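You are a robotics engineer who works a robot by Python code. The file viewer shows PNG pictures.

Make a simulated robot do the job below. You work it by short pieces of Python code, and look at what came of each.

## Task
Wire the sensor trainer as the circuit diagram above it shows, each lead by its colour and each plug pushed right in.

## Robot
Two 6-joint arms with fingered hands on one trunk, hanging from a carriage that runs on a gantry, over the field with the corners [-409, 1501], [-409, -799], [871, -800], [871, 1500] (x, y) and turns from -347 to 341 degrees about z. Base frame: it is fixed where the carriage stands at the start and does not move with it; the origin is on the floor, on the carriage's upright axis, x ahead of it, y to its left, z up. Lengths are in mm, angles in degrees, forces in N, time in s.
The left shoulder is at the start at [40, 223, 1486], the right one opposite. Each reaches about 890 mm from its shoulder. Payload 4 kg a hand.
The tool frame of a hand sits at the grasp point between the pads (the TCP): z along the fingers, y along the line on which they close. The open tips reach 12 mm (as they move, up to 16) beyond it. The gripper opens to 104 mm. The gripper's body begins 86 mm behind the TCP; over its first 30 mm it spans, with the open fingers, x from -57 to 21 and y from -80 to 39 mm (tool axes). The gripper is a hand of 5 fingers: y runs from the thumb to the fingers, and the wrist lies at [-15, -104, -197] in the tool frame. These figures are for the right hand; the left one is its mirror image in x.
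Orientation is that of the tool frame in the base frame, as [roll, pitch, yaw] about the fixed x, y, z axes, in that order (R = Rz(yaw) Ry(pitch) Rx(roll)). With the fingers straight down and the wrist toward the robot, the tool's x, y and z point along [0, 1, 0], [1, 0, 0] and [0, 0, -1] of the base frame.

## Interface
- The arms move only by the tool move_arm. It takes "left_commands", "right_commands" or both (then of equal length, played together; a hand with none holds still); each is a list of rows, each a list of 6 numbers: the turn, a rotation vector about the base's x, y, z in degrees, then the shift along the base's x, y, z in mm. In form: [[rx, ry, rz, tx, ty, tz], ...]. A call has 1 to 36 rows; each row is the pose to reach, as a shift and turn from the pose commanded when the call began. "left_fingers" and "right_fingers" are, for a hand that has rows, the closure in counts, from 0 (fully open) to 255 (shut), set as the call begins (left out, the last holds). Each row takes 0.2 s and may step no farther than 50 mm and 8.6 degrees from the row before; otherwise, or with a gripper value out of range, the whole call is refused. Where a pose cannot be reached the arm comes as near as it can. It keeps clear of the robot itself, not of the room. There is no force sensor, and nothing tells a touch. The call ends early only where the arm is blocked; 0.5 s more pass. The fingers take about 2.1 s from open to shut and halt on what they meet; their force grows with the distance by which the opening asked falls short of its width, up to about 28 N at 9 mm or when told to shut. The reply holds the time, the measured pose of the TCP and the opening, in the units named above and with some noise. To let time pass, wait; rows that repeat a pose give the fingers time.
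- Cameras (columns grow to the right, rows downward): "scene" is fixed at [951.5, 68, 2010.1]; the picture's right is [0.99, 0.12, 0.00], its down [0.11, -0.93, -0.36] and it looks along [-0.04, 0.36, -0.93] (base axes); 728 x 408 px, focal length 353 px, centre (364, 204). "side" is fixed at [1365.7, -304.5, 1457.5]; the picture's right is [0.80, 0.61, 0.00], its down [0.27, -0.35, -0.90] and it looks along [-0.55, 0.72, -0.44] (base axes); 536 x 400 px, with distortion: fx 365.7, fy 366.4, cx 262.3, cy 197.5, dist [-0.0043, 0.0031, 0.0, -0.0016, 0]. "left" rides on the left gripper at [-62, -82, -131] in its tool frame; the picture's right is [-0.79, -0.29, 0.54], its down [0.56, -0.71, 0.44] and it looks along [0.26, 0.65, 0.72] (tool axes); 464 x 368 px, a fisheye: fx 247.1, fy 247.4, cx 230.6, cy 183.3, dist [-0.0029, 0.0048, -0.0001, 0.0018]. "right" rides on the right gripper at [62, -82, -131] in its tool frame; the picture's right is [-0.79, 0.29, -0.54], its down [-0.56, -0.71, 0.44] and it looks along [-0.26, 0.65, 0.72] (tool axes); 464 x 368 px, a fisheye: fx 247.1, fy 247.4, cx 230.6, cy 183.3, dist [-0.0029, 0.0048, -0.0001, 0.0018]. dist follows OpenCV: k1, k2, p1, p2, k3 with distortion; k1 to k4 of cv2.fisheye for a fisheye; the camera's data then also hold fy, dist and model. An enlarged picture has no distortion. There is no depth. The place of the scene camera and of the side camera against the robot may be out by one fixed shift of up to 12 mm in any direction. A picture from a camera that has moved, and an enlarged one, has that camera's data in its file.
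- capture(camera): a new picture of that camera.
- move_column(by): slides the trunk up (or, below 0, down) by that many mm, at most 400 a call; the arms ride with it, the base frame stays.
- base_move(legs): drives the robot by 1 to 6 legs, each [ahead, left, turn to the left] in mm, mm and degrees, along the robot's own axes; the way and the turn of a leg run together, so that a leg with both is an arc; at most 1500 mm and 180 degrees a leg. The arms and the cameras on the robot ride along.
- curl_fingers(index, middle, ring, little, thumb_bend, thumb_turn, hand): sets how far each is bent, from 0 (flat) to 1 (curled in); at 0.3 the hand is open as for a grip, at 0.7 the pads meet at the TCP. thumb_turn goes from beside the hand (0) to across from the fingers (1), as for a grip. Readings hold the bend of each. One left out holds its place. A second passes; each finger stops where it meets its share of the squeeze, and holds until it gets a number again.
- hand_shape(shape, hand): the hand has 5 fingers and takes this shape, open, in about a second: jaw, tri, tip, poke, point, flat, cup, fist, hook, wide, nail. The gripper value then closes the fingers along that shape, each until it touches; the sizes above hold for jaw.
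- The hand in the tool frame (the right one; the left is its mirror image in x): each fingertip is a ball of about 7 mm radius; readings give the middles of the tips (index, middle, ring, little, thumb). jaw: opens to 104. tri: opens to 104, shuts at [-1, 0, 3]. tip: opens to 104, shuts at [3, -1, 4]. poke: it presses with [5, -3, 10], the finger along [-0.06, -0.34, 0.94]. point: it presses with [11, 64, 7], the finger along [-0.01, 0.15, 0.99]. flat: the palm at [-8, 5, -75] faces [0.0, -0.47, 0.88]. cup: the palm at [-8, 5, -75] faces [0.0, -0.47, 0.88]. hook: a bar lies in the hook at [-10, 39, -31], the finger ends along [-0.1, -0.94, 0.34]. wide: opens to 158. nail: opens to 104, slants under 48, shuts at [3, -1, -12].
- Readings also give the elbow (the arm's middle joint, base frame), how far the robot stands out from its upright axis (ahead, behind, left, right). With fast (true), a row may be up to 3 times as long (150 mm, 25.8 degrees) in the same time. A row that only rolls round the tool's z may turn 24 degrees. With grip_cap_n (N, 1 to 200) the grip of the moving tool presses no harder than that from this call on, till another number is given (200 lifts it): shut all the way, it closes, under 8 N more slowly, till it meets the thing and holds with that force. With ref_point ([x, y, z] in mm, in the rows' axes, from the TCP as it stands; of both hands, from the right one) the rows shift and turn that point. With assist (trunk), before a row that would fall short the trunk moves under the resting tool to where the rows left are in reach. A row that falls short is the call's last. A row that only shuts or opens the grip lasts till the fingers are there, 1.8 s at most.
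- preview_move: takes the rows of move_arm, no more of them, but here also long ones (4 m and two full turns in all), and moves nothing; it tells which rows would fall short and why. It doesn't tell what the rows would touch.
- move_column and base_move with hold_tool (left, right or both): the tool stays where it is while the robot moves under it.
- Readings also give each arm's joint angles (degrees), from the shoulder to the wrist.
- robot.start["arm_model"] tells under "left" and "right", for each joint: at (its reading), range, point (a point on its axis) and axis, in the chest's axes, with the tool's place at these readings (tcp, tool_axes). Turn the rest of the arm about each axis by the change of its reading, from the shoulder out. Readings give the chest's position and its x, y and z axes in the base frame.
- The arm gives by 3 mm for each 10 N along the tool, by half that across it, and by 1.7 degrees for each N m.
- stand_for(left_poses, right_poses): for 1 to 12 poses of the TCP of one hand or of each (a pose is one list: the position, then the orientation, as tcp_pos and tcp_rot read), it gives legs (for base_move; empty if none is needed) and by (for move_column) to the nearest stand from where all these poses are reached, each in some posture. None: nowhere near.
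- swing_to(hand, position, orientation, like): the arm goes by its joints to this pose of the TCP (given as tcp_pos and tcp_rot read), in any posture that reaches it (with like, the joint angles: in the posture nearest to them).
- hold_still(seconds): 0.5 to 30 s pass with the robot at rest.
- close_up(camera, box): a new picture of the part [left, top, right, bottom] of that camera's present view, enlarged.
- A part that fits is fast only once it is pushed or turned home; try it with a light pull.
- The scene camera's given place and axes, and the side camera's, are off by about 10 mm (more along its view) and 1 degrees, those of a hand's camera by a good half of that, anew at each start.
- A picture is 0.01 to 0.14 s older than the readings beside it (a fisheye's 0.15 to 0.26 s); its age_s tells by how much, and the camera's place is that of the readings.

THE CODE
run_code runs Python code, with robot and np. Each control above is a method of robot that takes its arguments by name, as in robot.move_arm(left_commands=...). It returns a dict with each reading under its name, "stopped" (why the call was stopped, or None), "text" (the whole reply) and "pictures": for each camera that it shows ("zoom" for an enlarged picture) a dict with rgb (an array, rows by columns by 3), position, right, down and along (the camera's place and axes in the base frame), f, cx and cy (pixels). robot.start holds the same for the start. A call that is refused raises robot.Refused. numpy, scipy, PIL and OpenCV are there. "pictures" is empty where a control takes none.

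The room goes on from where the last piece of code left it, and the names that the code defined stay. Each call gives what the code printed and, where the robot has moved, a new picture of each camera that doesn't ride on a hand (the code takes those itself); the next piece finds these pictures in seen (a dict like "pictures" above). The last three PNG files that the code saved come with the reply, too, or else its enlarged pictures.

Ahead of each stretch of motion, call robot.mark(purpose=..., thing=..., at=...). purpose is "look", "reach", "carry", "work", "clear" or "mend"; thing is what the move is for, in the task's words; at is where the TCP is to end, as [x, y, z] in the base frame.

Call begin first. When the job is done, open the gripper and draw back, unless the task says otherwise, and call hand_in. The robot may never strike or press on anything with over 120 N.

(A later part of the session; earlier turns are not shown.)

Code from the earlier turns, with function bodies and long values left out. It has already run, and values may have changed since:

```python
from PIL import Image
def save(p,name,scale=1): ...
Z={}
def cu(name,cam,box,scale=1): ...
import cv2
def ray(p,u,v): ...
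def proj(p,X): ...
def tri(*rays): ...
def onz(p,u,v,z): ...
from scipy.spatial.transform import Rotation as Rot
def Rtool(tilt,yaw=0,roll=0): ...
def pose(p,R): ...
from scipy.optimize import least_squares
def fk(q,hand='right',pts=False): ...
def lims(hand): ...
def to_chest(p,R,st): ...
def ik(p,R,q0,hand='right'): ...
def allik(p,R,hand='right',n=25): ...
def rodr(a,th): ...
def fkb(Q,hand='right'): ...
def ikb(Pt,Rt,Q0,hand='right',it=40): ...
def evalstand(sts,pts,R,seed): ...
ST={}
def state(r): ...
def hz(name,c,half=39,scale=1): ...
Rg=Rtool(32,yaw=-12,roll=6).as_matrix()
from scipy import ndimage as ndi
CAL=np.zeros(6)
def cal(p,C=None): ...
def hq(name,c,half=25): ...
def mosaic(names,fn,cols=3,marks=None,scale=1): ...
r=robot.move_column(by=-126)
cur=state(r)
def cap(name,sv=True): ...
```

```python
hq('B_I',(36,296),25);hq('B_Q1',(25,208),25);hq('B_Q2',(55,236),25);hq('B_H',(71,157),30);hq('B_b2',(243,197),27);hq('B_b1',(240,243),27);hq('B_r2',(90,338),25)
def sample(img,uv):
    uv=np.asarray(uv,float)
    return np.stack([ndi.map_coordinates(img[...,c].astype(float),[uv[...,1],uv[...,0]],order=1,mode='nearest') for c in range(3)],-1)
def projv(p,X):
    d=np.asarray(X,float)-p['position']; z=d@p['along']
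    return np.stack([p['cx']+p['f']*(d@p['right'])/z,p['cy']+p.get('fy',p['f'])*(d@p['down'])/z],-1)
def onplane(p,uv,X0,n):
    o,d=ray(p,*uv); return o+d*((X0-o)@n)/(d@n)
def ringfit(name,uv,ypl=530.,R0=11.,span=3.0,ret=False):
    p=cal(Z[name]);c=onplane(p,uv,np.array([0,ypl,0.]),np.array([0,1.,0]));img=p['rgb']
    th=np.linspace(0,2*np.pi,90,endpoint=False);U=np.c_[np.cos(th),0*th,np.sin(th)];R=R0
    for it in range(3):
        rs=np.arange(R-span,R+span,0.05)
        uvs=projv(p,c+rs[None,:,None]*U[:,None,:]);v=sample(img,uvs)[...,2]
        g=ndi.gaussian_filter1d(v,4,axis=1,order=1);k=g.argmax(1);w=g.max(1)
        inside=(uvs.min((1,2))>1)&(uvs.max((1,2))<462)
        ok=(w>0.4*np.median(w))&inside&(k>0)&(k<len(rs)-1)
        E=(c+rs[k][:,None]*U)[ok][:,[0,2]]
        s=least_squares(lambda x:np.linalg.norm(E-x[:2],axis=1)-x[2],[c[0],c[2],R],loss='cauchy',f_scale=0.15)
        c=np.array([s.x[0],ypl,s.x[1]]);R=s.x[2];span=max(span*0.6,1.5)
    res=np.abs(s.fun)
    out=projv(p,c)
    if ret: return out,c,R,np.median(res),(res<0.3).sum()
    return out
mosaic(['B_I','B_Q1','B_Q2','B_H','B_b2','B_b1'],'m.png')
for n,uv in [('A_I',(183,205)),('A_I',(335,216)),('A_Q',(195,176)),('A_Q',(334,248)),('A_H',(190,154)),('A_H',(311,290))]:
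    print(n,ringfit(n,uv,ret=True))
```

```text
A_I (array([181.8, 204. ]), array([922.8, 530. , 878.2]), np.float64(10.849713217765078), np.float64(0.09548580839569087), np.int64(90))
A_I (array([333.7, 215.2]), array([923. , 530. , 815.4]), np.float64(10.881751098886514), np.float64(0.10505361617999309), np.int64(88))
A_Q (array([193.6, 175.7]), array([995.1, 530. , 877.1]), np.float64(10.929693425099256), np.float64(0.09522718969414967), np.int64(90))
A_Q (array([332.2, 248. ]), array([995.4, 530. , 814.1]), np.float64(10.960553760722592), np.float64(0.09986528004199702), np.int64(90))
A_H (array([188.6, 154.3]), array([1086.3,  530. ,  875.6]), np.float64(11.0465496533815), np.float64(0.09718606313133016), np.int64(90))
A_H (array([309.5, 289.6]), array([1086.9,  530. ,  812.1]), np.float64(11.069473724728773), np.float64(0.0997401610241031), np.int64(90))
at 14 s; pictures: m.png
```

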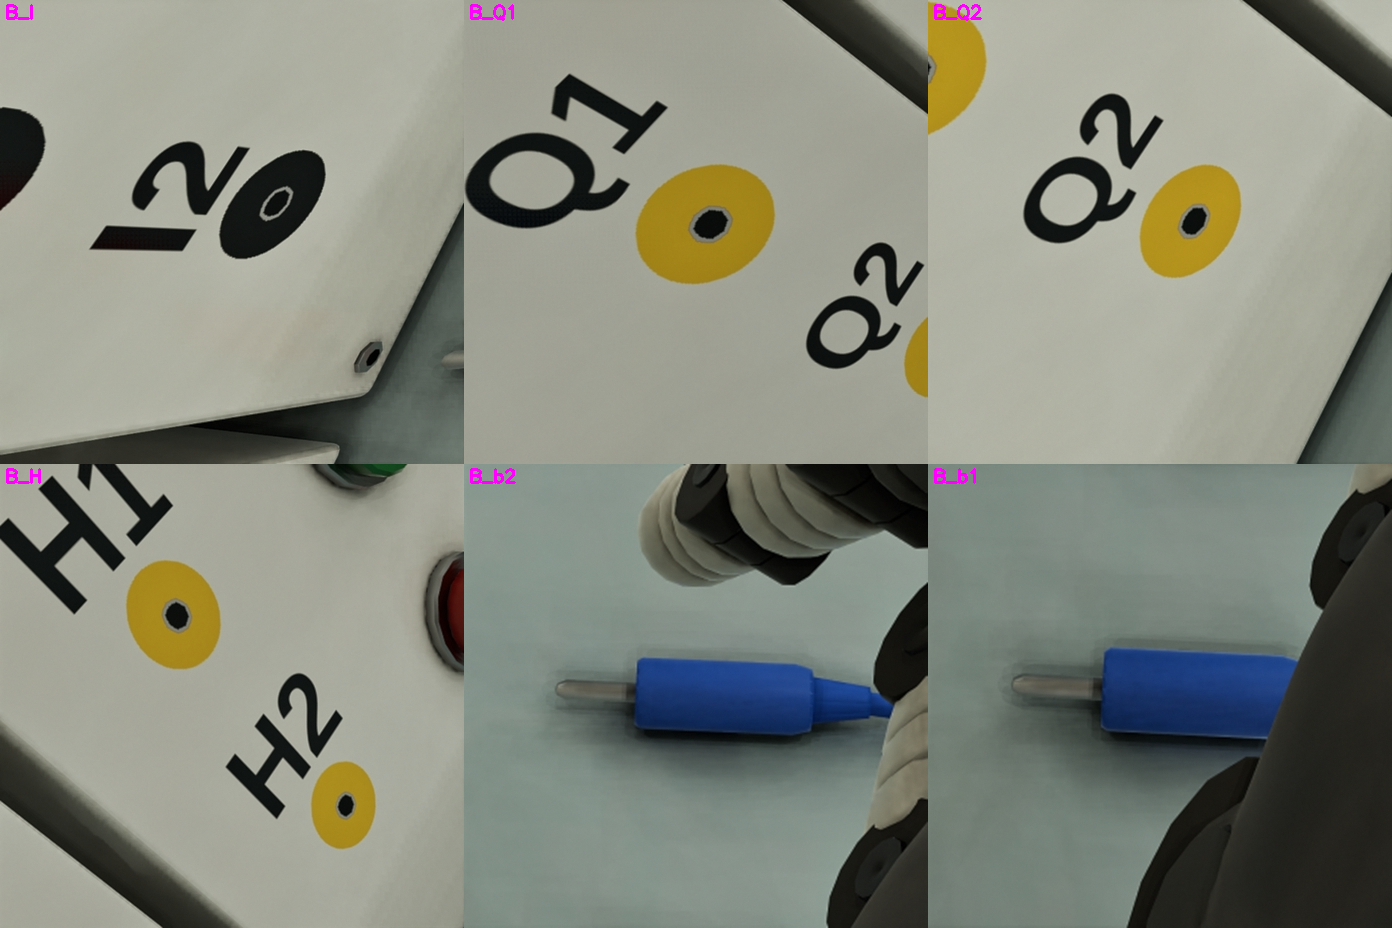

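```python
OBS=[] # (picture, posekey, feature, uv, sigma px)
def addring(n,pose,f,uv,**k):
    o=ringfit(n,uv,ret=True,**k);OBS.append((n,pose,f,o[0],0.5));print(n,f,o[0],o[1],round(o[2],2),round(o[3],2),o[4])
for n,f,uv in [('A_I','I1',(183,205)),('A_I','I2',(335,216)),('A_Q','Q1',(195,176)),('A_Q','Q2',(334,248)),('A_H','H1',(190,154)),('A_H','H2',(311,290))]: addring(n,'A',f,uv)
for n,f,uv in [('B_I','I2',(276,203)),('B_Q1','Q1',(246,224)),('B_Q2','Q2',(266,221)),('B_H','H1',(177,151)),('B_H','H2',(346,341))]: addring(n,'B',f,uv)
for f,uv in [('BU',(93,405)),('BK',(336,439)),('I1',(473,304)),('I2',(515,464)),('Q1',(605,342)),('Q2',(627,479)),('H1',(729,378)),('H2',(736,494))]: addring('far0','S',f,((uv[0]-.5)/2,(uv[1]-.5)/2))
for n,po,f,uv in [('A_b2','A','b2t',(99,223)),('A_b1','A','b1t',(138,227)),('B_b2','B','b2t',(91,225)),('B_b1','B','b1t',(83,221)),('far1','S','b1t',(192.5,185)),('far1','S','b2t',(252,166)),
  ('A_b2','A','b2f',(160,225)),('A_b1','A','b1f',(204,230)),('B_b2','B','b2f',(172,229)),('B_b1','B','b1f',(174,226)),('A_b2','A','b2r',(291,231)),('B_b2','B','b2r',(349,236))]:
    OBS.append((n,po,f,np.array(uv,float),1.0))
TIPOBS=[('ti0',0,(261,263),3.),('tt0',4,(282,243),6.)]
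SOCK={'24':(0,1),'0':(0,0),'5':(1,1),'BN':(2,1),'BU':(2,0),'BK':(3,0),'I1':(4,1),'I2':(4,0),'Q1':(5,1),'Q2':(5,0),'H1':(6,1),'H2':(6,0)}
sx0=np.array([621,683,761.5,834.3,912.3,977.4,1058.8])
PTS={}
def bundle(verbose=True,ssig=1.0):
    global CAL,SP,PTS,DP,ypl
    feats=sorted({o[2] for o in OBS if o[2] not in SOCK});poses=sorted({o[1] for o in OBS})
    x0=np.r_[CAL,sx0+8,[828,888,522,0]]
    init=[]
    for f in feats:
        init.append(tri(*[ray(cal(Z[o[0]]),*o[3]) for o in OBS if o[2]==f])[0])
    x0=np.r_[x0,np.ravel(init),np.zeros(6*len(poses))]
    def unpack(x):
        pts={k:np.array([x[6+c],x[15]+x[16]*(x[6+c]-850),x[13+r_]]) for k,(c,r_) in SOCK.items()}
        for i,f in enumerate(feats): pts[f]=x[17+3*i:20+3*i]
        dp={k:x[17+3*len(feats)+6*i:23+3*len(feats)+6*i] for i,k in enumerate(poses)}
        return pts,dp
    def f(x,show=False):
        pts,dp=unpack(x);r=[]
        for n,po,ft,uv,s in OBS:
            e=projv(cal(Z[n],x[:6]+dp[po]),pts[ft])-uv;r+=list(e/s)
            if show and np.abs(e).max()>2*s: print('  res',n,ft,e)
        for n,i,uv,s in TIPOBS:
            st=ST[n];e=projv(cal(Z[n],x[:6]),st['p']+st['R']@st['tips'][i])-uv;r+=list(e/s)
            if show: print('  tip',n,e)
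        for k in poses:
            m=ssig*(3 if k=='S' else 1);r+=list(dp[k][:3]/(0.3*m))+list(dp[k][3:]/np.radians(0.06*m))
        r+=list(x[:3]/4)+list(x[3:6]/np.radians(0.6))
        d=x[6:13]-sx0; r+=list(np.diff(d)/2)
        return np.array(r)
    s=least_squares(f,x0,x_scale='jac');x=s.x;CAL=x[:6].copy();PTS,DP=unpack(x);ypl=x[15]
    sd=np.sqrt(np.diag(np.linalg.inv(s.jac.T@s.jac)))
    if verbose:
        f(x,True);print('cost',round(2*s.cost,1),len(s.fun)-len(x),'cal',CAL[:3],np.degrees(CAL[3:]).round(2).tolist(),'sd',sd[:3],np.degrees(sd[3:6]).round(2).tolist())
        print('sx',x[6:13],sd[6:13],'z',x[13:15],sd[13:15],'y',x[15].round(2),sd[15].round(2),'yaw',np.degrees(x[16]).round(2))
        for i,k in enumerate(feats):print(k,PTS[k],sd[17+3*i:20+3*i])
        for k in poses: print(k,DP[k][:3],np.degrees(DP[k][3:]).round(2).tolist())
bundle()
```

```text
A_I I1 [181.8 204. ] [922.8 530.  878.2] 10.85 0.1 90
A_I I2 [333.7 215.2] [923.  530.  815.4] 10.88 0.11 88
A_Q Q1 [193.6 175.7] [995.1 530.  877.1] 10.93 0.1 90
A_Q Q2 [332.2 248. ] [995.4 530.  814.1] 10.96 0.1 90
A_H H1 [188.6 154.3] [1086.3  530.   875.6] 11.05 0.1 90
A_H H2 [309.5 289.6] [1086.9  530.   812.1] 11.07 0.1 90
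B_I I2 [275.1 202.3] [922.4 530.  829.6] 10.83 0.07 90
B_Q1 Q1 [245.  223.3] [994.4 530.  891.2] 10.88 0.05 90
B_Q2 Q2 [264.4 220.1] [994.6 530.  828.8] 10.91 0.1 90
B_H H1 [175.2 151. ] [1085.3  530.   890.4] 10.97 0.05 90
B_H H2 [344.2 340.7] [1085.8  530.   827.5] 11.01 0.09 90
far0 BU [ 45.9 202.7] [793.  530.  842.3] 10.15 0.05 88
far0 BK [167.3 219.2] [869.6 530.  842.7] 10.11 0.1 86
far0 I1 [235.9 151.7] [949.9 530.  901.7] 10.16 0.1 85
far0 I2 [256.8 231.5] [950.8 530.  843.1] 10.17 0.14 77
far0 Q1 [302.  170.6] [1018.3  530.   902.2] 10.16 0.1 80
far0 Q2 [313.1 239.1] [1019.3  530.   843.5] 10.13 0.1 77
far0 H1 [363.8 188.5] [1104.1  530.   902.7] 10.06 0.15 71
far0 H2 [367.3 246.5] [1105.1  530.   844. ] 10.1 0.16 69
  tip ti0 [ 1.7 -0.1]
  tip tt0 [-4.4 -1.1]
cost 17.6 46 cal [-1.6 -4.2  0.3] [-0.04, -0.81, -0.3] sd [0.5 0.5 1.1] [0.07, 0.13, 0.16]
sx [ 634.2  696.2  774.7  847.2  923.5  988.3 1069.2] [3.  2.2 0.9 0.9 0.8 0.8 0.9] z [856.  911.6] [1.3 1.2] y 513.57 0.8 yaw 0.01
b1f [1030.8  335.4  798.1] [1.1 0.6 2.6]
b1t [1029.2  349.3  801.4] [0.7 0.6 1.4]
b2f [1090.8  337.   800.1] [1.2 0.6 2.1]
b2r [1091.6  306.3  800.4] [1.2 0.6 2.1]
b2t [1089.5  351.1  801.6] [0.9 0.6 1.4]
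A [0.1 0.2 0.3] [-0.04, 0.02, -0.0]
B [-0.1 -0.3 -0.2] [0.04, -0.04, 0.0]
S [ 0.   0.9 -0.7] [-0.05, -0.01, -0.08]
at 14 s; pictures: none, as the robot has not moved
```

```python
from scipy.interpolate import CubicSpline, PchipInterpolator
LOG=[]
def rows_for(wps,R=None,step=30,nmin=3,rstep=5,rot_end=1.0):
    P=np.array([cur['p']]+[np.array(w,float) for w in wps])
    d=np.r_[0,np.cumsum(np.linalg.norm(np.diff(P,axis=0),axis=1).clip(1e-3))]
    f=PchipInterpolator(d,P) if len(P)>2 else (lambda s:P[0]+(P[1]-P[0])*(np.asarray(s)/d[-1])[:,None])
    rv=np.zeros(3) if R is None else Rot.from_matrix(R@cur['R'].T).as_rotvec(degrees=True)
    n=int(min(36,max(nmin,np.ceil(1.3*d[-1]/step),np.ceil(1.3*np.linalg.norm(rv)/rstep/rot_end))))
    u=np.arange(1,n+1)/n; s=0.4*u+0.6*(3*u**2-2*u**3)
    X=f(s*d[-1])-P[0]
    return [[float(v) for v in np.r_[rv*min(1,s[i]/rot_end),X[i]]] for i in range(n)]
def brief(r):
    print('t',r['time'],'p',cur['p'],'rot',r['right_tcp_rot'],'w',cur['w'],'tips',cur['tips'][0],cur['tips'][4],'q',cur['q'].round(),'chest z',cur['chest'][2],'stopped',r['stopped'])
    known=('time','left_','right_','trunk travel','robot x','stands out','chest ')
    for l in r['text'].split('\n'):
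        if not l.startswith(known): print('  !',l)
def run(rows,fingers=None,**k):
    global cur
    if fingers is not None: k['right_fingers']=int(fingers)
    r=robot.move_arm(right_commands=rows,**k);cur=state(r);LOG.append((rows,cur));brief(r);return r
def go(wps,R=None,fingers=None,step=30,nmin=3,rot_end=1.0,**k):
    return run(rows_for(wps,R,step,nmin,rot_end=rot_end),fingers,**k)
PIN=np.array([3.3,-0.5,4.5]) # pinch point in the tool frame
def Rz(a): return Rot.from_euler('z',a,degrees=True).as_matrix()
R1=Rz(2.5)@Rg
g=np.array([1031.0,315.5,801.])
tgt=g+[0,0,38]-R1@PIN
print(robot.preview_move(right_commands=rows_for([tgt,tgt-[0,0,38]],R1))['text'])
r=go([tgt],R1,fingers=180,nmin=7)
cap('r5');
```

```text
every row is in reach
right fingertips at the last pose, as now bent (base frame): [[1090.0, 312.0, 801.0], [1026.0, 278.0, 838.0], [1018.0, 261.0, 837.0], [1013.0, 244.0, 835.0], [972.0, 322.0, 808.0]]
t 16.1 p [1030.5  312.8  840.2] rot [-172.9, -31.6, 76.3] w 33.0 tips [ 6.8 21.8  4.2] [ -0.3 -24.3   3.3] q [-30.  48.   0.  88.  -2. -56. 153.] chest z 1362.1 stopped None
  ! right joints allow a turn about the tool's z of: [40.0, -50.0]
at 16 s; pictures: scene, side, r5.png
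```

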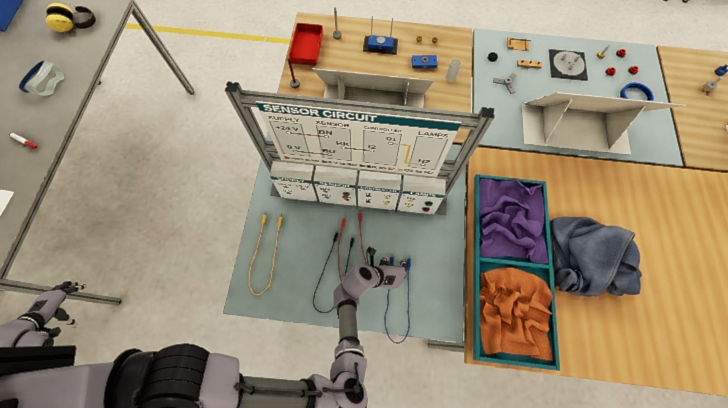

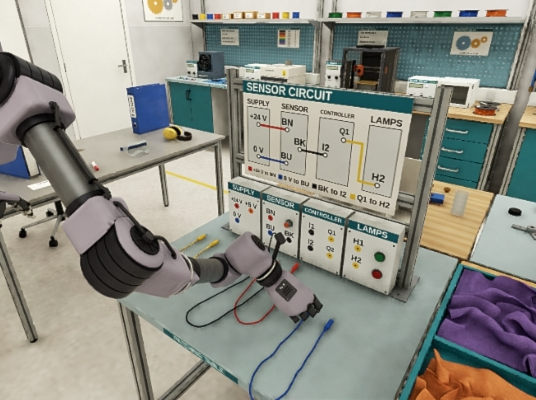

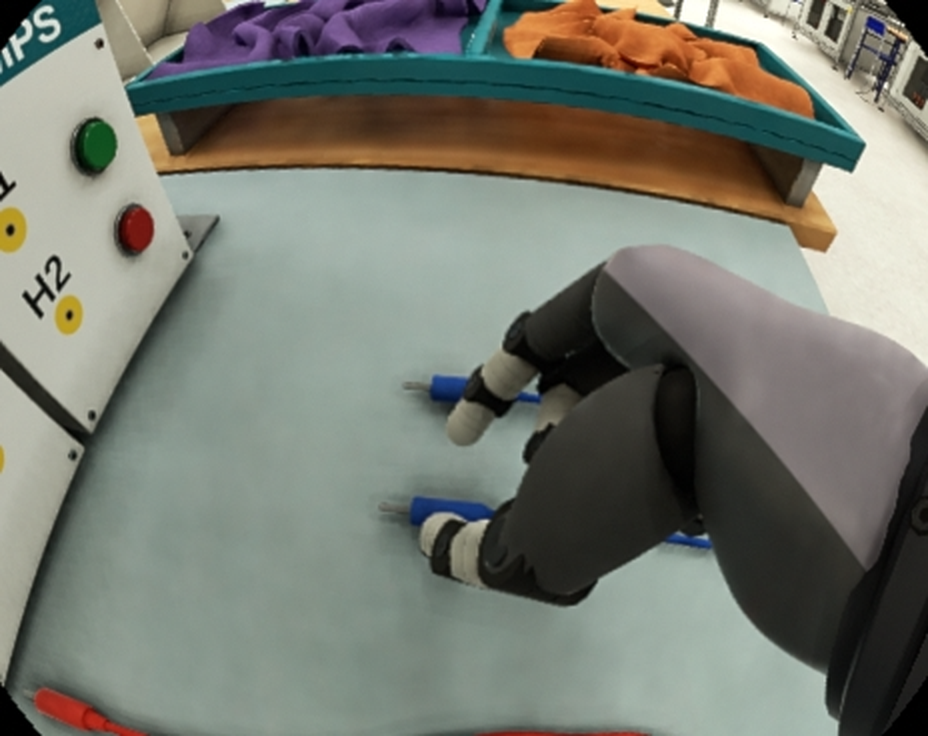

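```python
def at(X,ref='r5'): return proj(cal(Z[ref]),X)
def tipw(i,st=None):
    st=st or cur; return st['p']+st['R']@st['tips'][i]
hq('C_b1',(215,256),32);hq('C_b2',(220,195),27);hq('C_ti',at(tipw(0)),25);hq('C_tt',at(tipw(4)),25);hq('C_H2',at(PTS['H2']),25);hq('C_H1',at(PTS['H1']),25)
mk={n:[projv(cal(Z[n]),X) for X in [tipw(0),tipw(4),PTS['b1t'],PTS['b1f'],PTS['b2t'],PTS['b2f'],PTS['H1'],PTS['H2']]] for n in ['C_b1','C_b2','C_ti','C_tt','C_H2','C_H1']}
mosaic(['C_b1','C_b2','C_H2','C_ti','C_tt','C_H1'],'m.png',marks=mk)
for n in mk: print(n,Z[n]['f'],[m.round(1).tolist() for m in mk[n] if 0<m.min() and m.max()<464])
cu('s1','side',[255,220,345,330]);
```

```text
C_b1 1596.4 [[277.2, 343.9], [68.5, 207.8], [184.1, 219.9]]
C_b2 1731.0 [[325.8, 353.6], [104.8, 220.0], [210.7, 230.5]]
C_ti 1731.0 [[231.6, 228.9], [10.6, 95.3], [116.5, 105.8]]
C_tt 1731.0 [[235.1, 221.0], [8.8, 73.4], [134.2, 86.5]]
C_H2 1063.6 [[262.6, 246.1]]
C_H1 854.6 [[104.4, 230.5], [375.0, 460.3]]
s1 (396, 536, 3) 1315.7 132.0 -81.0
at 16 s; pictures: m.png, s1.png
```

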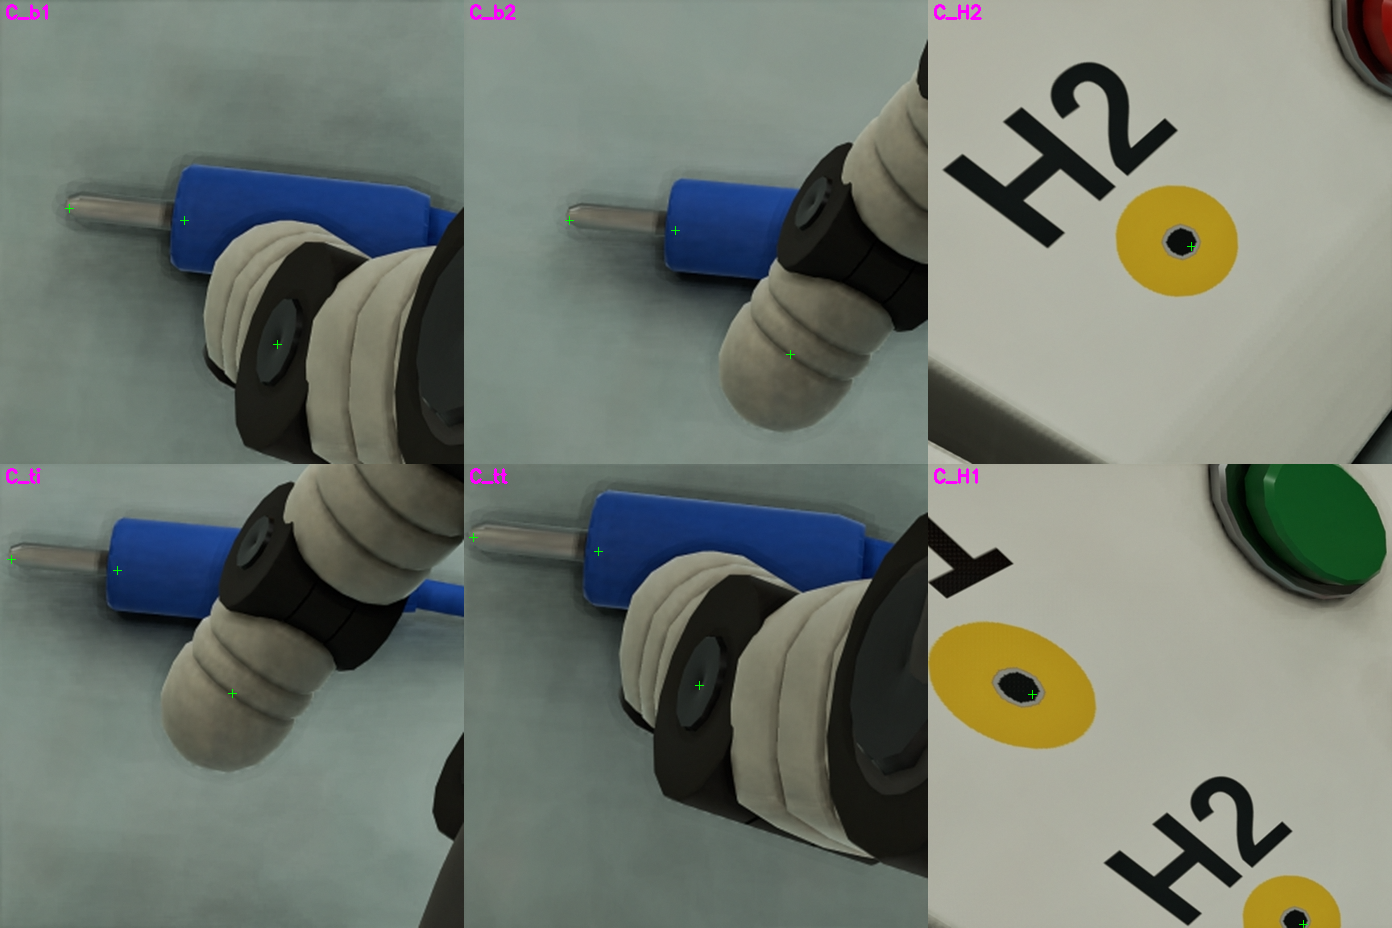

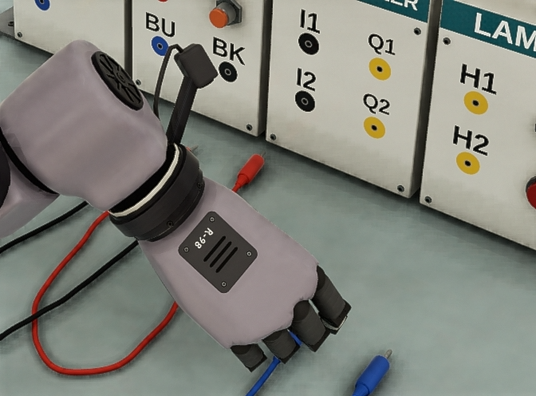

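```python
DIM=dict(rb=6.5,Lb=30.5,rp=2.0,Lp=14.0)
def adir(yaw,pit): 
    y,p=np.radians([yaw,pit]);return np.array([-np.sin(y)*np.cos(p),np.cos(y)*np.cos(p),np.sin(p)])
def plugpts(p,F,a,D,smax=27):
    # outline points (3D), outward directions (3D), kind
    o=p['position'];w=o-F;w=w-(w@a)*a;dist=np.linalg.norm(w);w/=dist;n=np.cross(a,w)
    X=[];N=[];K=[]
    for r_,ss,k in [(D['rb'],-np.arange(2.5,smax,1.0),0),(D['rp'],np.arange(2.5,D['Lp']-2.6,1.0),1)]:
        c=r_/dist;s=np.sqrt(1-c*c)
        for sg in(1,-1):
            u=c*w+sg*s*n
            for t in ss: X.append(F+t*a+r_*u);N.append(u);K.append(k)
    C=F+(D['Lp']-D['rp'])*a;v=o-C;v/=np.linalg.norm(v);a2=a-(a@v)*v;a2/=np.linalg.norm(a2);n2=np.cross(v,a2)
    for th in np.radians([-50,-30,-12,0,12,30,50]):
        u=np.cos(th)*a2+np.sin(th)*n2;X.append(C+D['rp']*u);N.append(u);K.append(2)
    sg=1 if (o-F)@a<0 else -1
    for t in [-.75,-.65,-.55,-.45,.45,.55,.65,.75]:
        rr=D['rb']-0.8;X.append(F+rr*(t*n+sg*np.sqrt(1-t*t)*w));N.append(a);K.append(3)
    return np.array(X),np.array(N),np.array(K)
def plugedges(p,F,a,D,rng_,smax=27,thr=2.0):
    X,N,K=plugpts(p,F,a,D,smax);uv=projv(p,X);nn=projv(p,X+0.1*N)-uv
    ax=projv(p,X+0.1*a)-uv;ax/=np.linalg.norm(ax,axis=1,keepdims=True)
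    side=K<2;nn[side]-=(nn[side]*ax[side]).sum(1,keepdims=True)*ax[side];nn/=np.linalg.norm(nn,axis=1,keepdims=True)
    ts=np.arange(-rng_-3,rng_+3.01,0.25);tg=np.c_[-nn[:,1],nn[:,0]]
    v=np.mean([sample(p['rgb'],uv[:,None]+ts[None,:,None]*nn[:,None]+j*tg[:,None]) for j in(-1.5,0,1.5)],0)
    ch=v-v.mean(-1,keepdims=True)*np.where(np.isin(K,(0,3)),0.6,0.3)[:,None,None]
    g=np.linalg.norm(ndi.gaussian_filter1d(ch,4,axis=1,order=1),axis=-1)*4;g[:,:12]=0;g[:,-12:]=0
    k=g.argmax(1);E=uv+ts[k][:,None]*nn
    ok=(g.max(1)>thr)&(k>12)&(k<len(ts)-13)&(E.min(1)>2)&(E.max(1)<461)
    return E,nn,ok,K
def plugfit(views,F0,yaw0,pit0,free=(),prior=None,ranges=(12,7,4,3),smax=None,verbose=True):
    # views: list of calibrated pictures
    x=np.r_[F0,yaw0,pit0,[DIM[k] for k in free]].astype(float);smax=smax or [27]*len(views)
    def D_(x): return {**DIM,**dict(zip(free,x[5:]))}
    for rg in ranges:
        D0=D_(x)
        ed=[plugedges(p,x[:3],adir(*x[3:5]),D0,rg,sm) for p,sm in zip(views,smax)]
        def f(x):
            r=[]
            for p,sm,(E,nn,ok,K) in zip(views,smax,ed):
                X,N,K2=plugpts(p,x[:3],adir(*x[3:5]),D_(x),sm)
                if len(X)!=len(E): X=X[:len(E)] if len(X)>len(E) else np.r_[X,X[-1:].repeat(len(E)-len(X),0)]
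                r+=list(((projv(p,X)-E)*nn).sum(1)[ok])
            return np.array(r)
        nres=len(f(x))
        def g(x):
            r=f(x);r=np.sign(r)*np.sqrt(np.log1p((r/max(0.7,rg/4))**2))*max(0.7,rg/4)
            return np.r_[r,prior(x) if prior else []]
        s=least_squares(g,x,x_scale='jac');x=s.x
    r=f(x)
    if verbose: print('F',x[:3].round(2).tolist(),'yaw/pitch',x[3:5].round(2).tolist(),dict(zip(free,x[5:].round(2).tolist())),'n',nres,'inl',(np.abs(r)<1).sum(),'med',np.median(np.abs(r)).round(2))
    ims=[]
    for p,sm,(E,nn,ok,K) in zip(views,smax,ed):
        im=cv2.resize(np.ascontiguousarray(p['rgb']).astype(np.uint8),None,fx=2,fy=2,interpolation=cv2.INTER_CUBIC)
        for q in projv(p,plugpts(p,x[:3],adir(*x[3:5]),D_(x),sm)[0]): cv2.circle(im,(int(q[0]*2+1),int(q[1]*2+1)),2,(0,255,0),-1)
        for q in E[ok]: cv2.circle(im,(int(q[0]*2+1),int(q[1]*2+1)),1,(255,0,255),-1)
        ims.append(im)
    return x,ims
addring('C_H2','C','H2',(251,241),ypl=513.6,R0=10);addring('C_H1','C','H1',(88,222),ypl=513.6,R0=10)
for n,po,f,uv in [('C_b1','C','b1t',(66,208)),('C_b2','C','b2t',(102,215)),('C_b1','C','b1f',(175,216)),('C_b2','C','b2f',(203,224))]: OBS.append((n,po,f,np.array(uv,float),1.5))
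TIPOBS+=[('C_ti',0,(226,242),4.),('C_tt',4,(232,163),15.)][:1]
bundle()
def cald(n,po): return cal(Z[n],CAL+DP[po])
x,ims=plugfit([cald('A_b2','A'),cald('B_b2','B'),cald('C_b2','C')],PTS['b2f'],2.5,0,free=('rb','rp','Lp'),smax=[27,27,10])
x1,ims1=plugfit([cald('A_b1','A'),cald('B_b1','B'),cald('C_b1','C')],PTS['b1f'],2.5,0,free=('rb','rp','Lp'),smax=[7,22,27])
mosaic([ims[1],ims[2],ims1[1],ims1[2]],'m.png',cols=2)
```

```text
C_H2 H2 [251.6 241. ] [1068.6  513.6  857.8] 9.71 0.05 90
C_H1 H1 [ 89.3 222.6] [1068.6  513.6  913.4] 9.71 0.05 74
  tip ti0 [-0.4  4.3]
  tip tt0 [-5.9  2.9]
  tip C_ti [ 3.1 -7.5]
cost 44.1 60 cal [-1.5 -4.9 -0.1] [-0.09, -0.77, -0.29] sd [0.4 0.4 1.1] [0.07, 0.11, 0.16]
sx [ 634.8  696.8  775.3  847.6  923.9  988.3 1068.8] [3.  2.2 0.9 0.9 0.8 0.8 0.8] z [858.1 913.5] [1.2 1.1] y 512.62 0.7 yaw -0.05
b1f [1029.7  335.2  803. ] [0.8 0.4 1.9]
b1t [1029.1  349.   803.1] [0.7 0.4 1.3]
b2f [1089.3  336.8  804.2] [1.  0.4 1.7]
b2r [1090.8  306.3  803.3] [1.2 0.5 2. ]
b2t [1089.3  350.7  803.5] [0.8 0.5 1.3]
A [0.  0.3 0.4] [-0.03, 0.01, 0.0]
B [-0.1 -0.5 -0.7] [0.07, -0.06, 0.0]
C [0.1 0.2 0.4] [-0.04, 0.05, -0.01]
S [ 0.   0.5 -0.5] [-0.01, -0.08, 0.01]
F [1089.8, 336.82, 803.6] yaw/pitch [2.36, 1.61] {'rb': 6.15, 'rp': 1.72, 'Lp': 13.84} n 206 inl 191 med 0.24
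F [1029.69, 335.11, 802.96] yaw/pitch [2.86, 1.46] {'rb': 6.24, 'rp': 1.46, 'Lp': 13.68} n 172 inl 130 med 0.47
at 16 s; pictures: m.png
```

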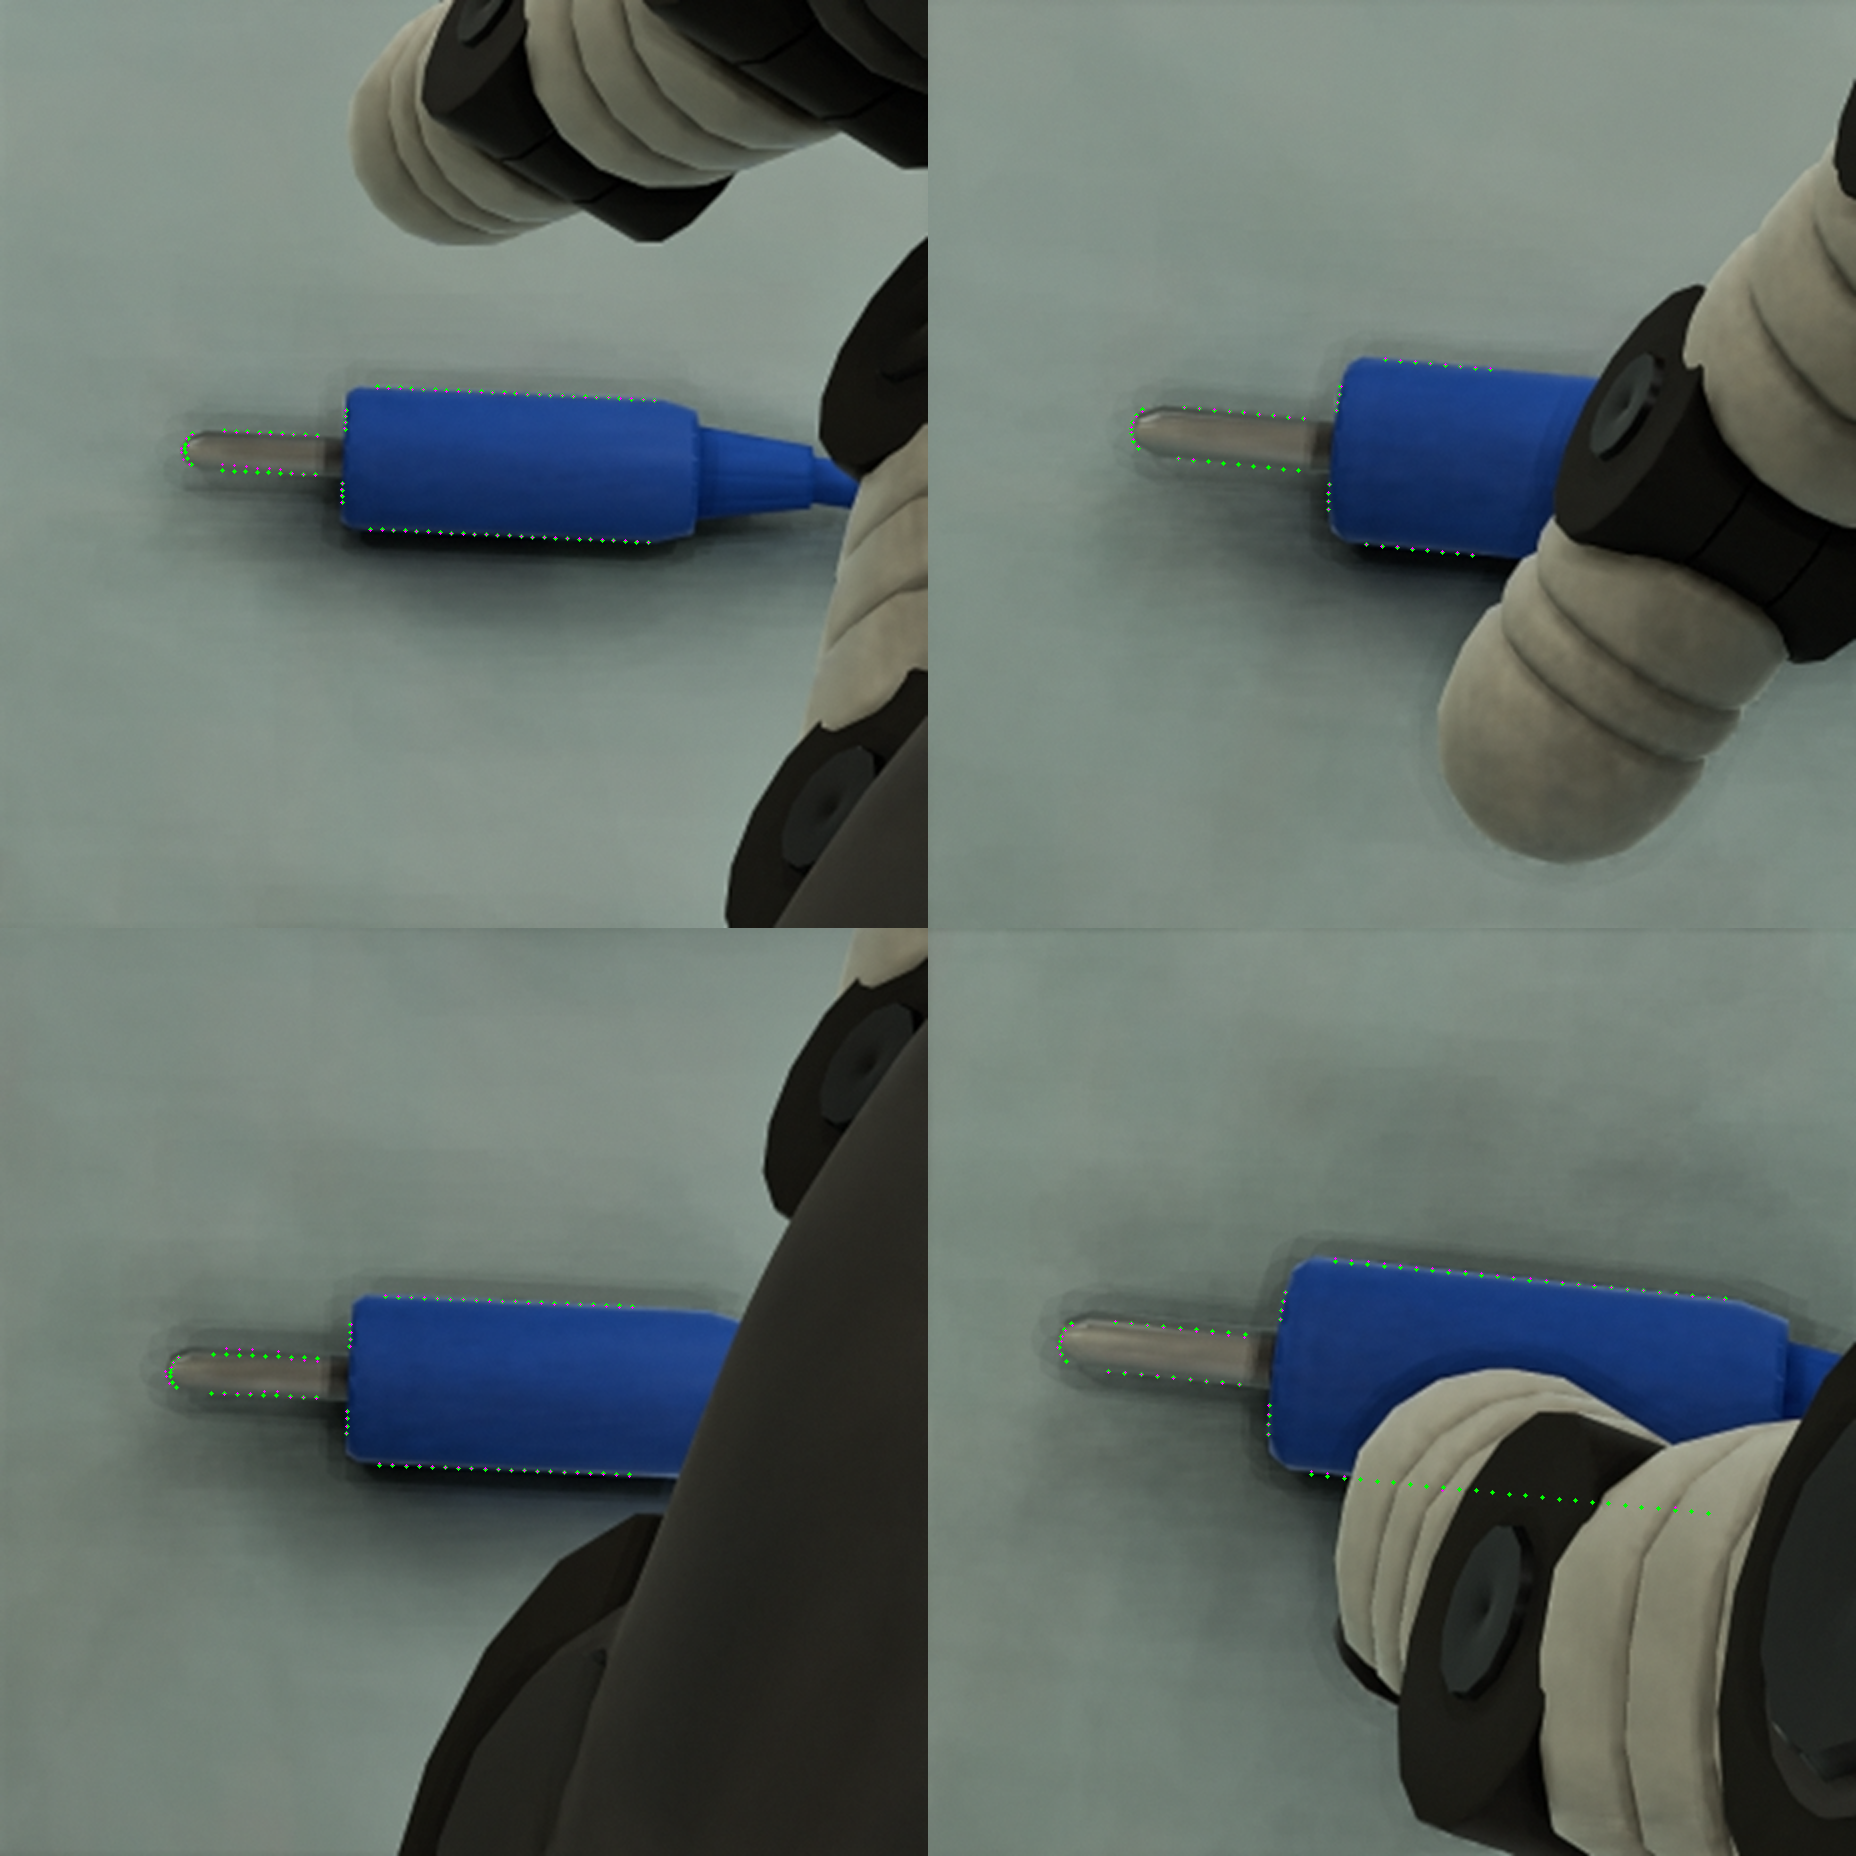

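```python
DIM.update(rb=6.17,rp=1.75,Lp=13.85)
PIN=np.array([3.05,-1.0,3.85])
F=np.array([1029.7,335.1,803.0]);yaw=2.7
R1=Rz(yaw)@Rg
g=F-19.5*adir(yaw,0);g[2]=804.2
r=go([g-R1@PIN],R1,step=12)
print(g-R1@PIN,tipw(0),tipw(4))
cap('r6',False)
hq('D_b1',(215,228),34);hq('D_b2',(215,150),27)
mk={n:[projv(cal(Z[n]),X) for X in [tipw(0),tipw(4),PTS['b1t'],PTS['b1f'],PTS['b2t'],PTS['b2f']]] for n in ['D_b1','D_b2']}
mosaic(['D_b1','D_b2'],'m.png',cols=2,marks=mk,scale=2)
for n in mk: print(n,Z[n]['f'],[m.round(1).tolist() for m in mk[n]])
```

```text
t 17.3 p [1033.   310.2  809.4] rot [-173.8, -32.0, 78.0] w 32.3 tips [ 6.5 21.6  4.4] [  0.1 -24.3   3.3] q [-26.  42.   0.  80.  -7. -51. 150.] chest z 1361.9 stopped None
  ! right joints allow a turn about the tool's z of: [60.0, -40.0]
[1031.   310.9  805.7] [1055.4  314.7  807.2] [1009.1  315.7  808.9]
D_b1 1593.5 [[364.7, 120.4], [283.2, 532.4], [10.5, 308.1], [137.8, 322.7], [125.7, -130.2], [231.6, -120.4]]
D_b2 1731.0 [[373.4, 677.2], [284.9, 1124.7], [-11.4, 881.0], [126.9, 896.9], [113.8, 404.9], [228.8, 415.5]]
at 17 s; pictures: scene, side, m.png
```

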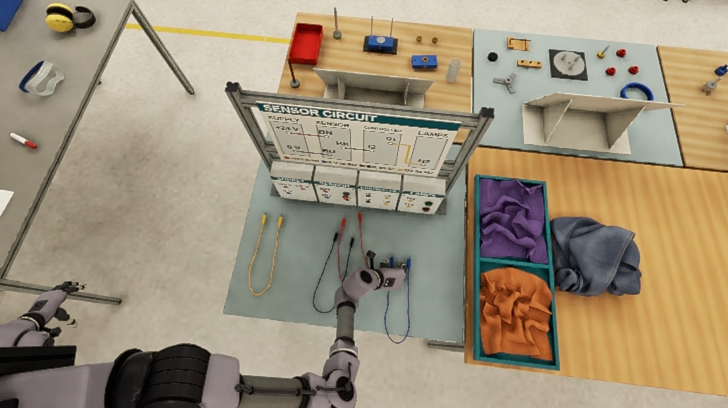

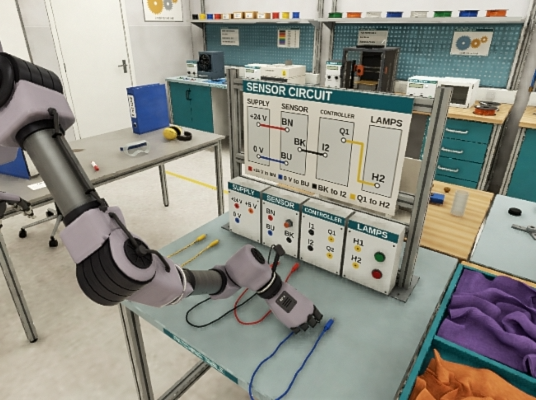

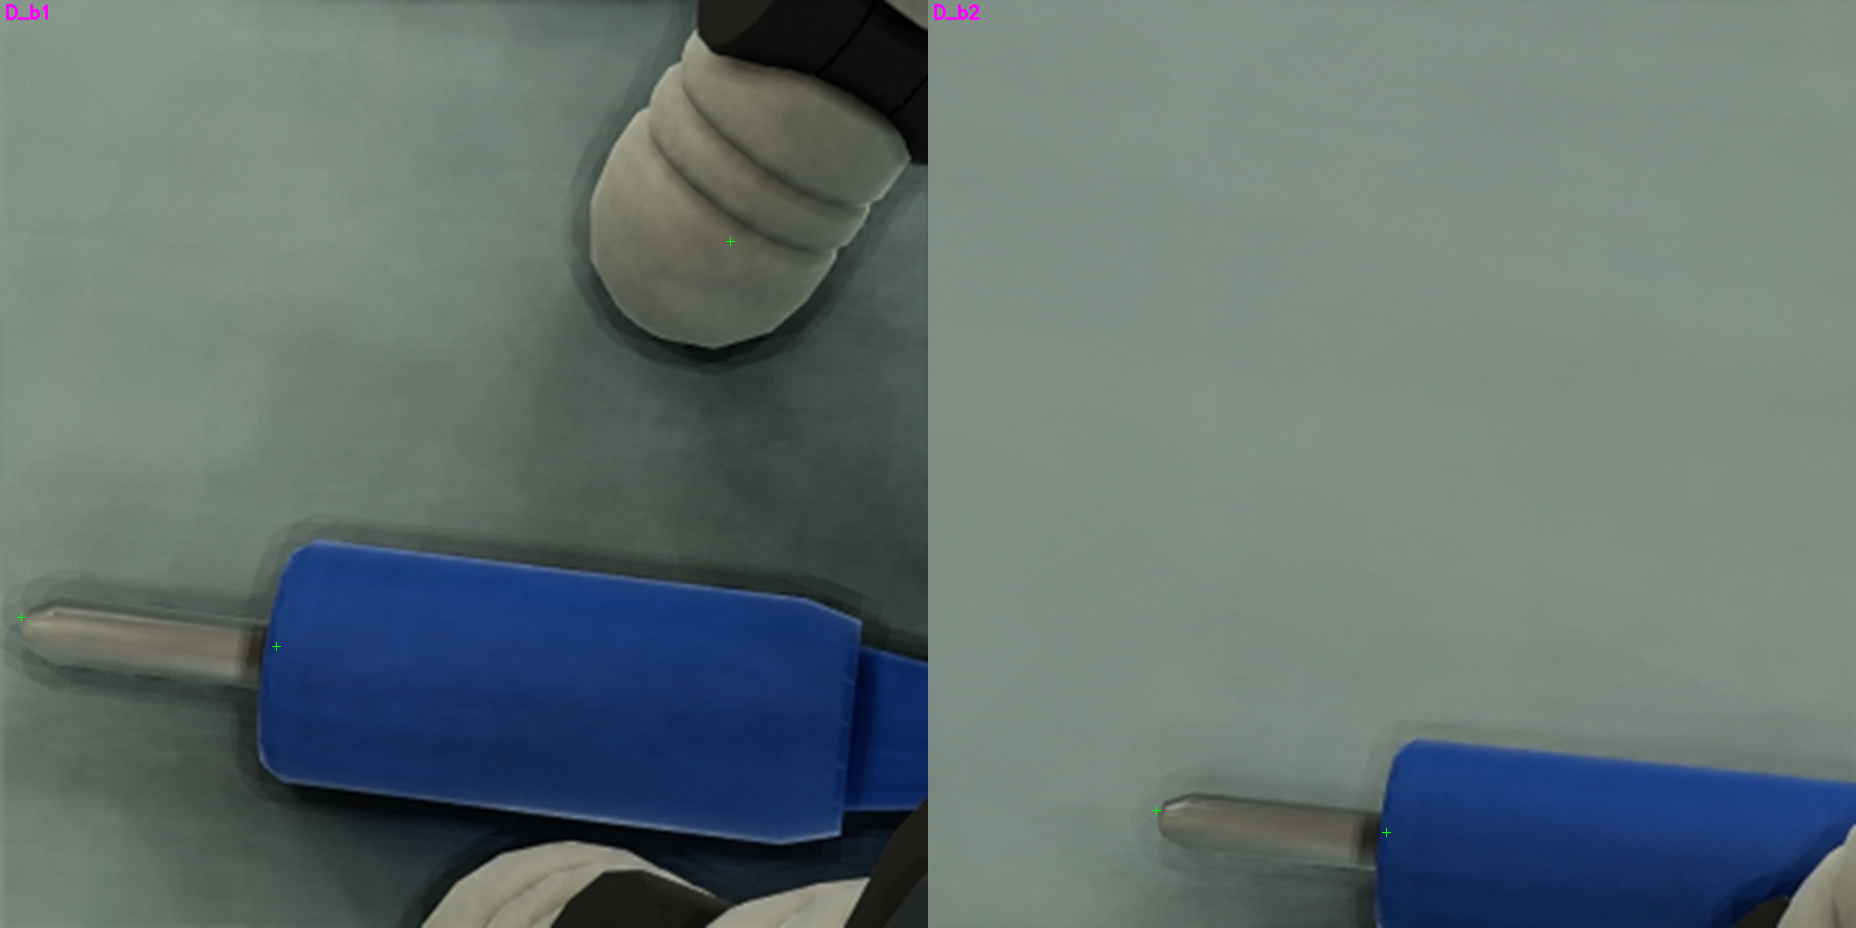

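```python
print('rot err',Rot.from_matrix(cur['R']@R1.T).as_rotvec(degrees=True).round(2).tolist())
for n,po,f,uv in [('D_b1','D','b1t',(10,311)),('D_b2','D','b2t',(115.5,407)),('D_b1','D','b1f',(138,327)),('D_b2','D','b2f',(227,418))]: OBS.append((n,po,f,np.array(uv,float),2.))
hq('D_H2',at(PTS['H2'],'r6'),25);addring('D_H2','D','H2',projv(cal(Z['D_H2']),PTS['H2']),ypl=ypl,R0=9.7)
bundle()
x1,ims1=plugfit([cald('A_b1','A'),cald('B_b1','B'),cald('C_b1','C'),cald('D_b1','D')],PTS['b1f'],2.5,0,free=('rb','rp','Lp'),smax=[7,22,27,26])
print(cur['tips'],[tipw(i) for i in range(5)])
cu('s1','side',[262,280,342,340],2);cu('s2','scene',[340,235,440,300],1);save(Z['r6'],'r6.png',2)
```

```text
rot err [0.03, -0.76, 0.58]
D_H2 H2 [225.8 248.3] [1068.3  512.6  858. ] 9.71 0.05 90
  tip ti0 [-0.5  4.2]
  tip tt0 [-5.8  3.1]
  tip C_ti [ 3.  -7.6]
cost 47.5 70 cal [-1.6 -5.  -0.1] [-0.1, -0.75, -0.29] sd [0.4 0.4 1.1] [0.07, 0.11, 0.16]
sx [ 634.8  696.8  775.3  847.5  923.8  988.2 1068.6] [3.  2.2 0.9 0.9 0.8 0.8 0.8] z [858.1 913.5] [1.1 1.1] y 512.53 0.68 yaw -0.06
b1f [1029.6  335.1  802.9] [0.8 0.4 1.7]
b1t [1029.   348.9  803.2] [0.7 0.4 1.3]
b2f [1089.   336.7  804.5] [0.9 0.4 1.5]
b2r [1090.6  306.2  803.4] [1.1 0.4 2. ]
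b2t [1089.2  350.6  803.4] [0.8 0.4 1.3]
A [-0.   0.3  0.4] [-0.04, 0.0, -0.01]
B [-0.1 -0.5 -0.8] [0.07, -0.07, -0.01]
C [0.1 0.3 0.3] [-0.05, 0.05, -0.03]
D [-0.  -0.2  0.2] [0.01, 0.02, 0.04]
S [ 0.   0.5 -0.6] [-0.01, -0.09, 0.01]
F [1030.04, 335.17, 801.41] yaw/pitch [2.23, 0.52] {'rb': 6.43, 'rp': 1.42, 'Lp': 13.93} n 247 inl 151 med 0.7
[[  6.5  21.6   4.4]
 [-10.5  -3.3 -48.3]
 [-26.4  -8.5 -56. ]
 [-42.   -9.2 -60.9]
 [  0.1 -24.3   3.3]] [array([1055.4,  314.7,  807.2]), array([1027.7,  276. ,  844.9]), array([1019.8,  259.5,  843.4]), array([1016.3,  244. ,  839.3]), array([1009.1,  315.7,  808.9])]
s1 (396, 536, 3) 2411.1 5.2 -543.4
s2 (408, 728, 3) 2217.9 200.8 -194.6
at 17 s; pictures: s1.png, s2.png, r6.png
```

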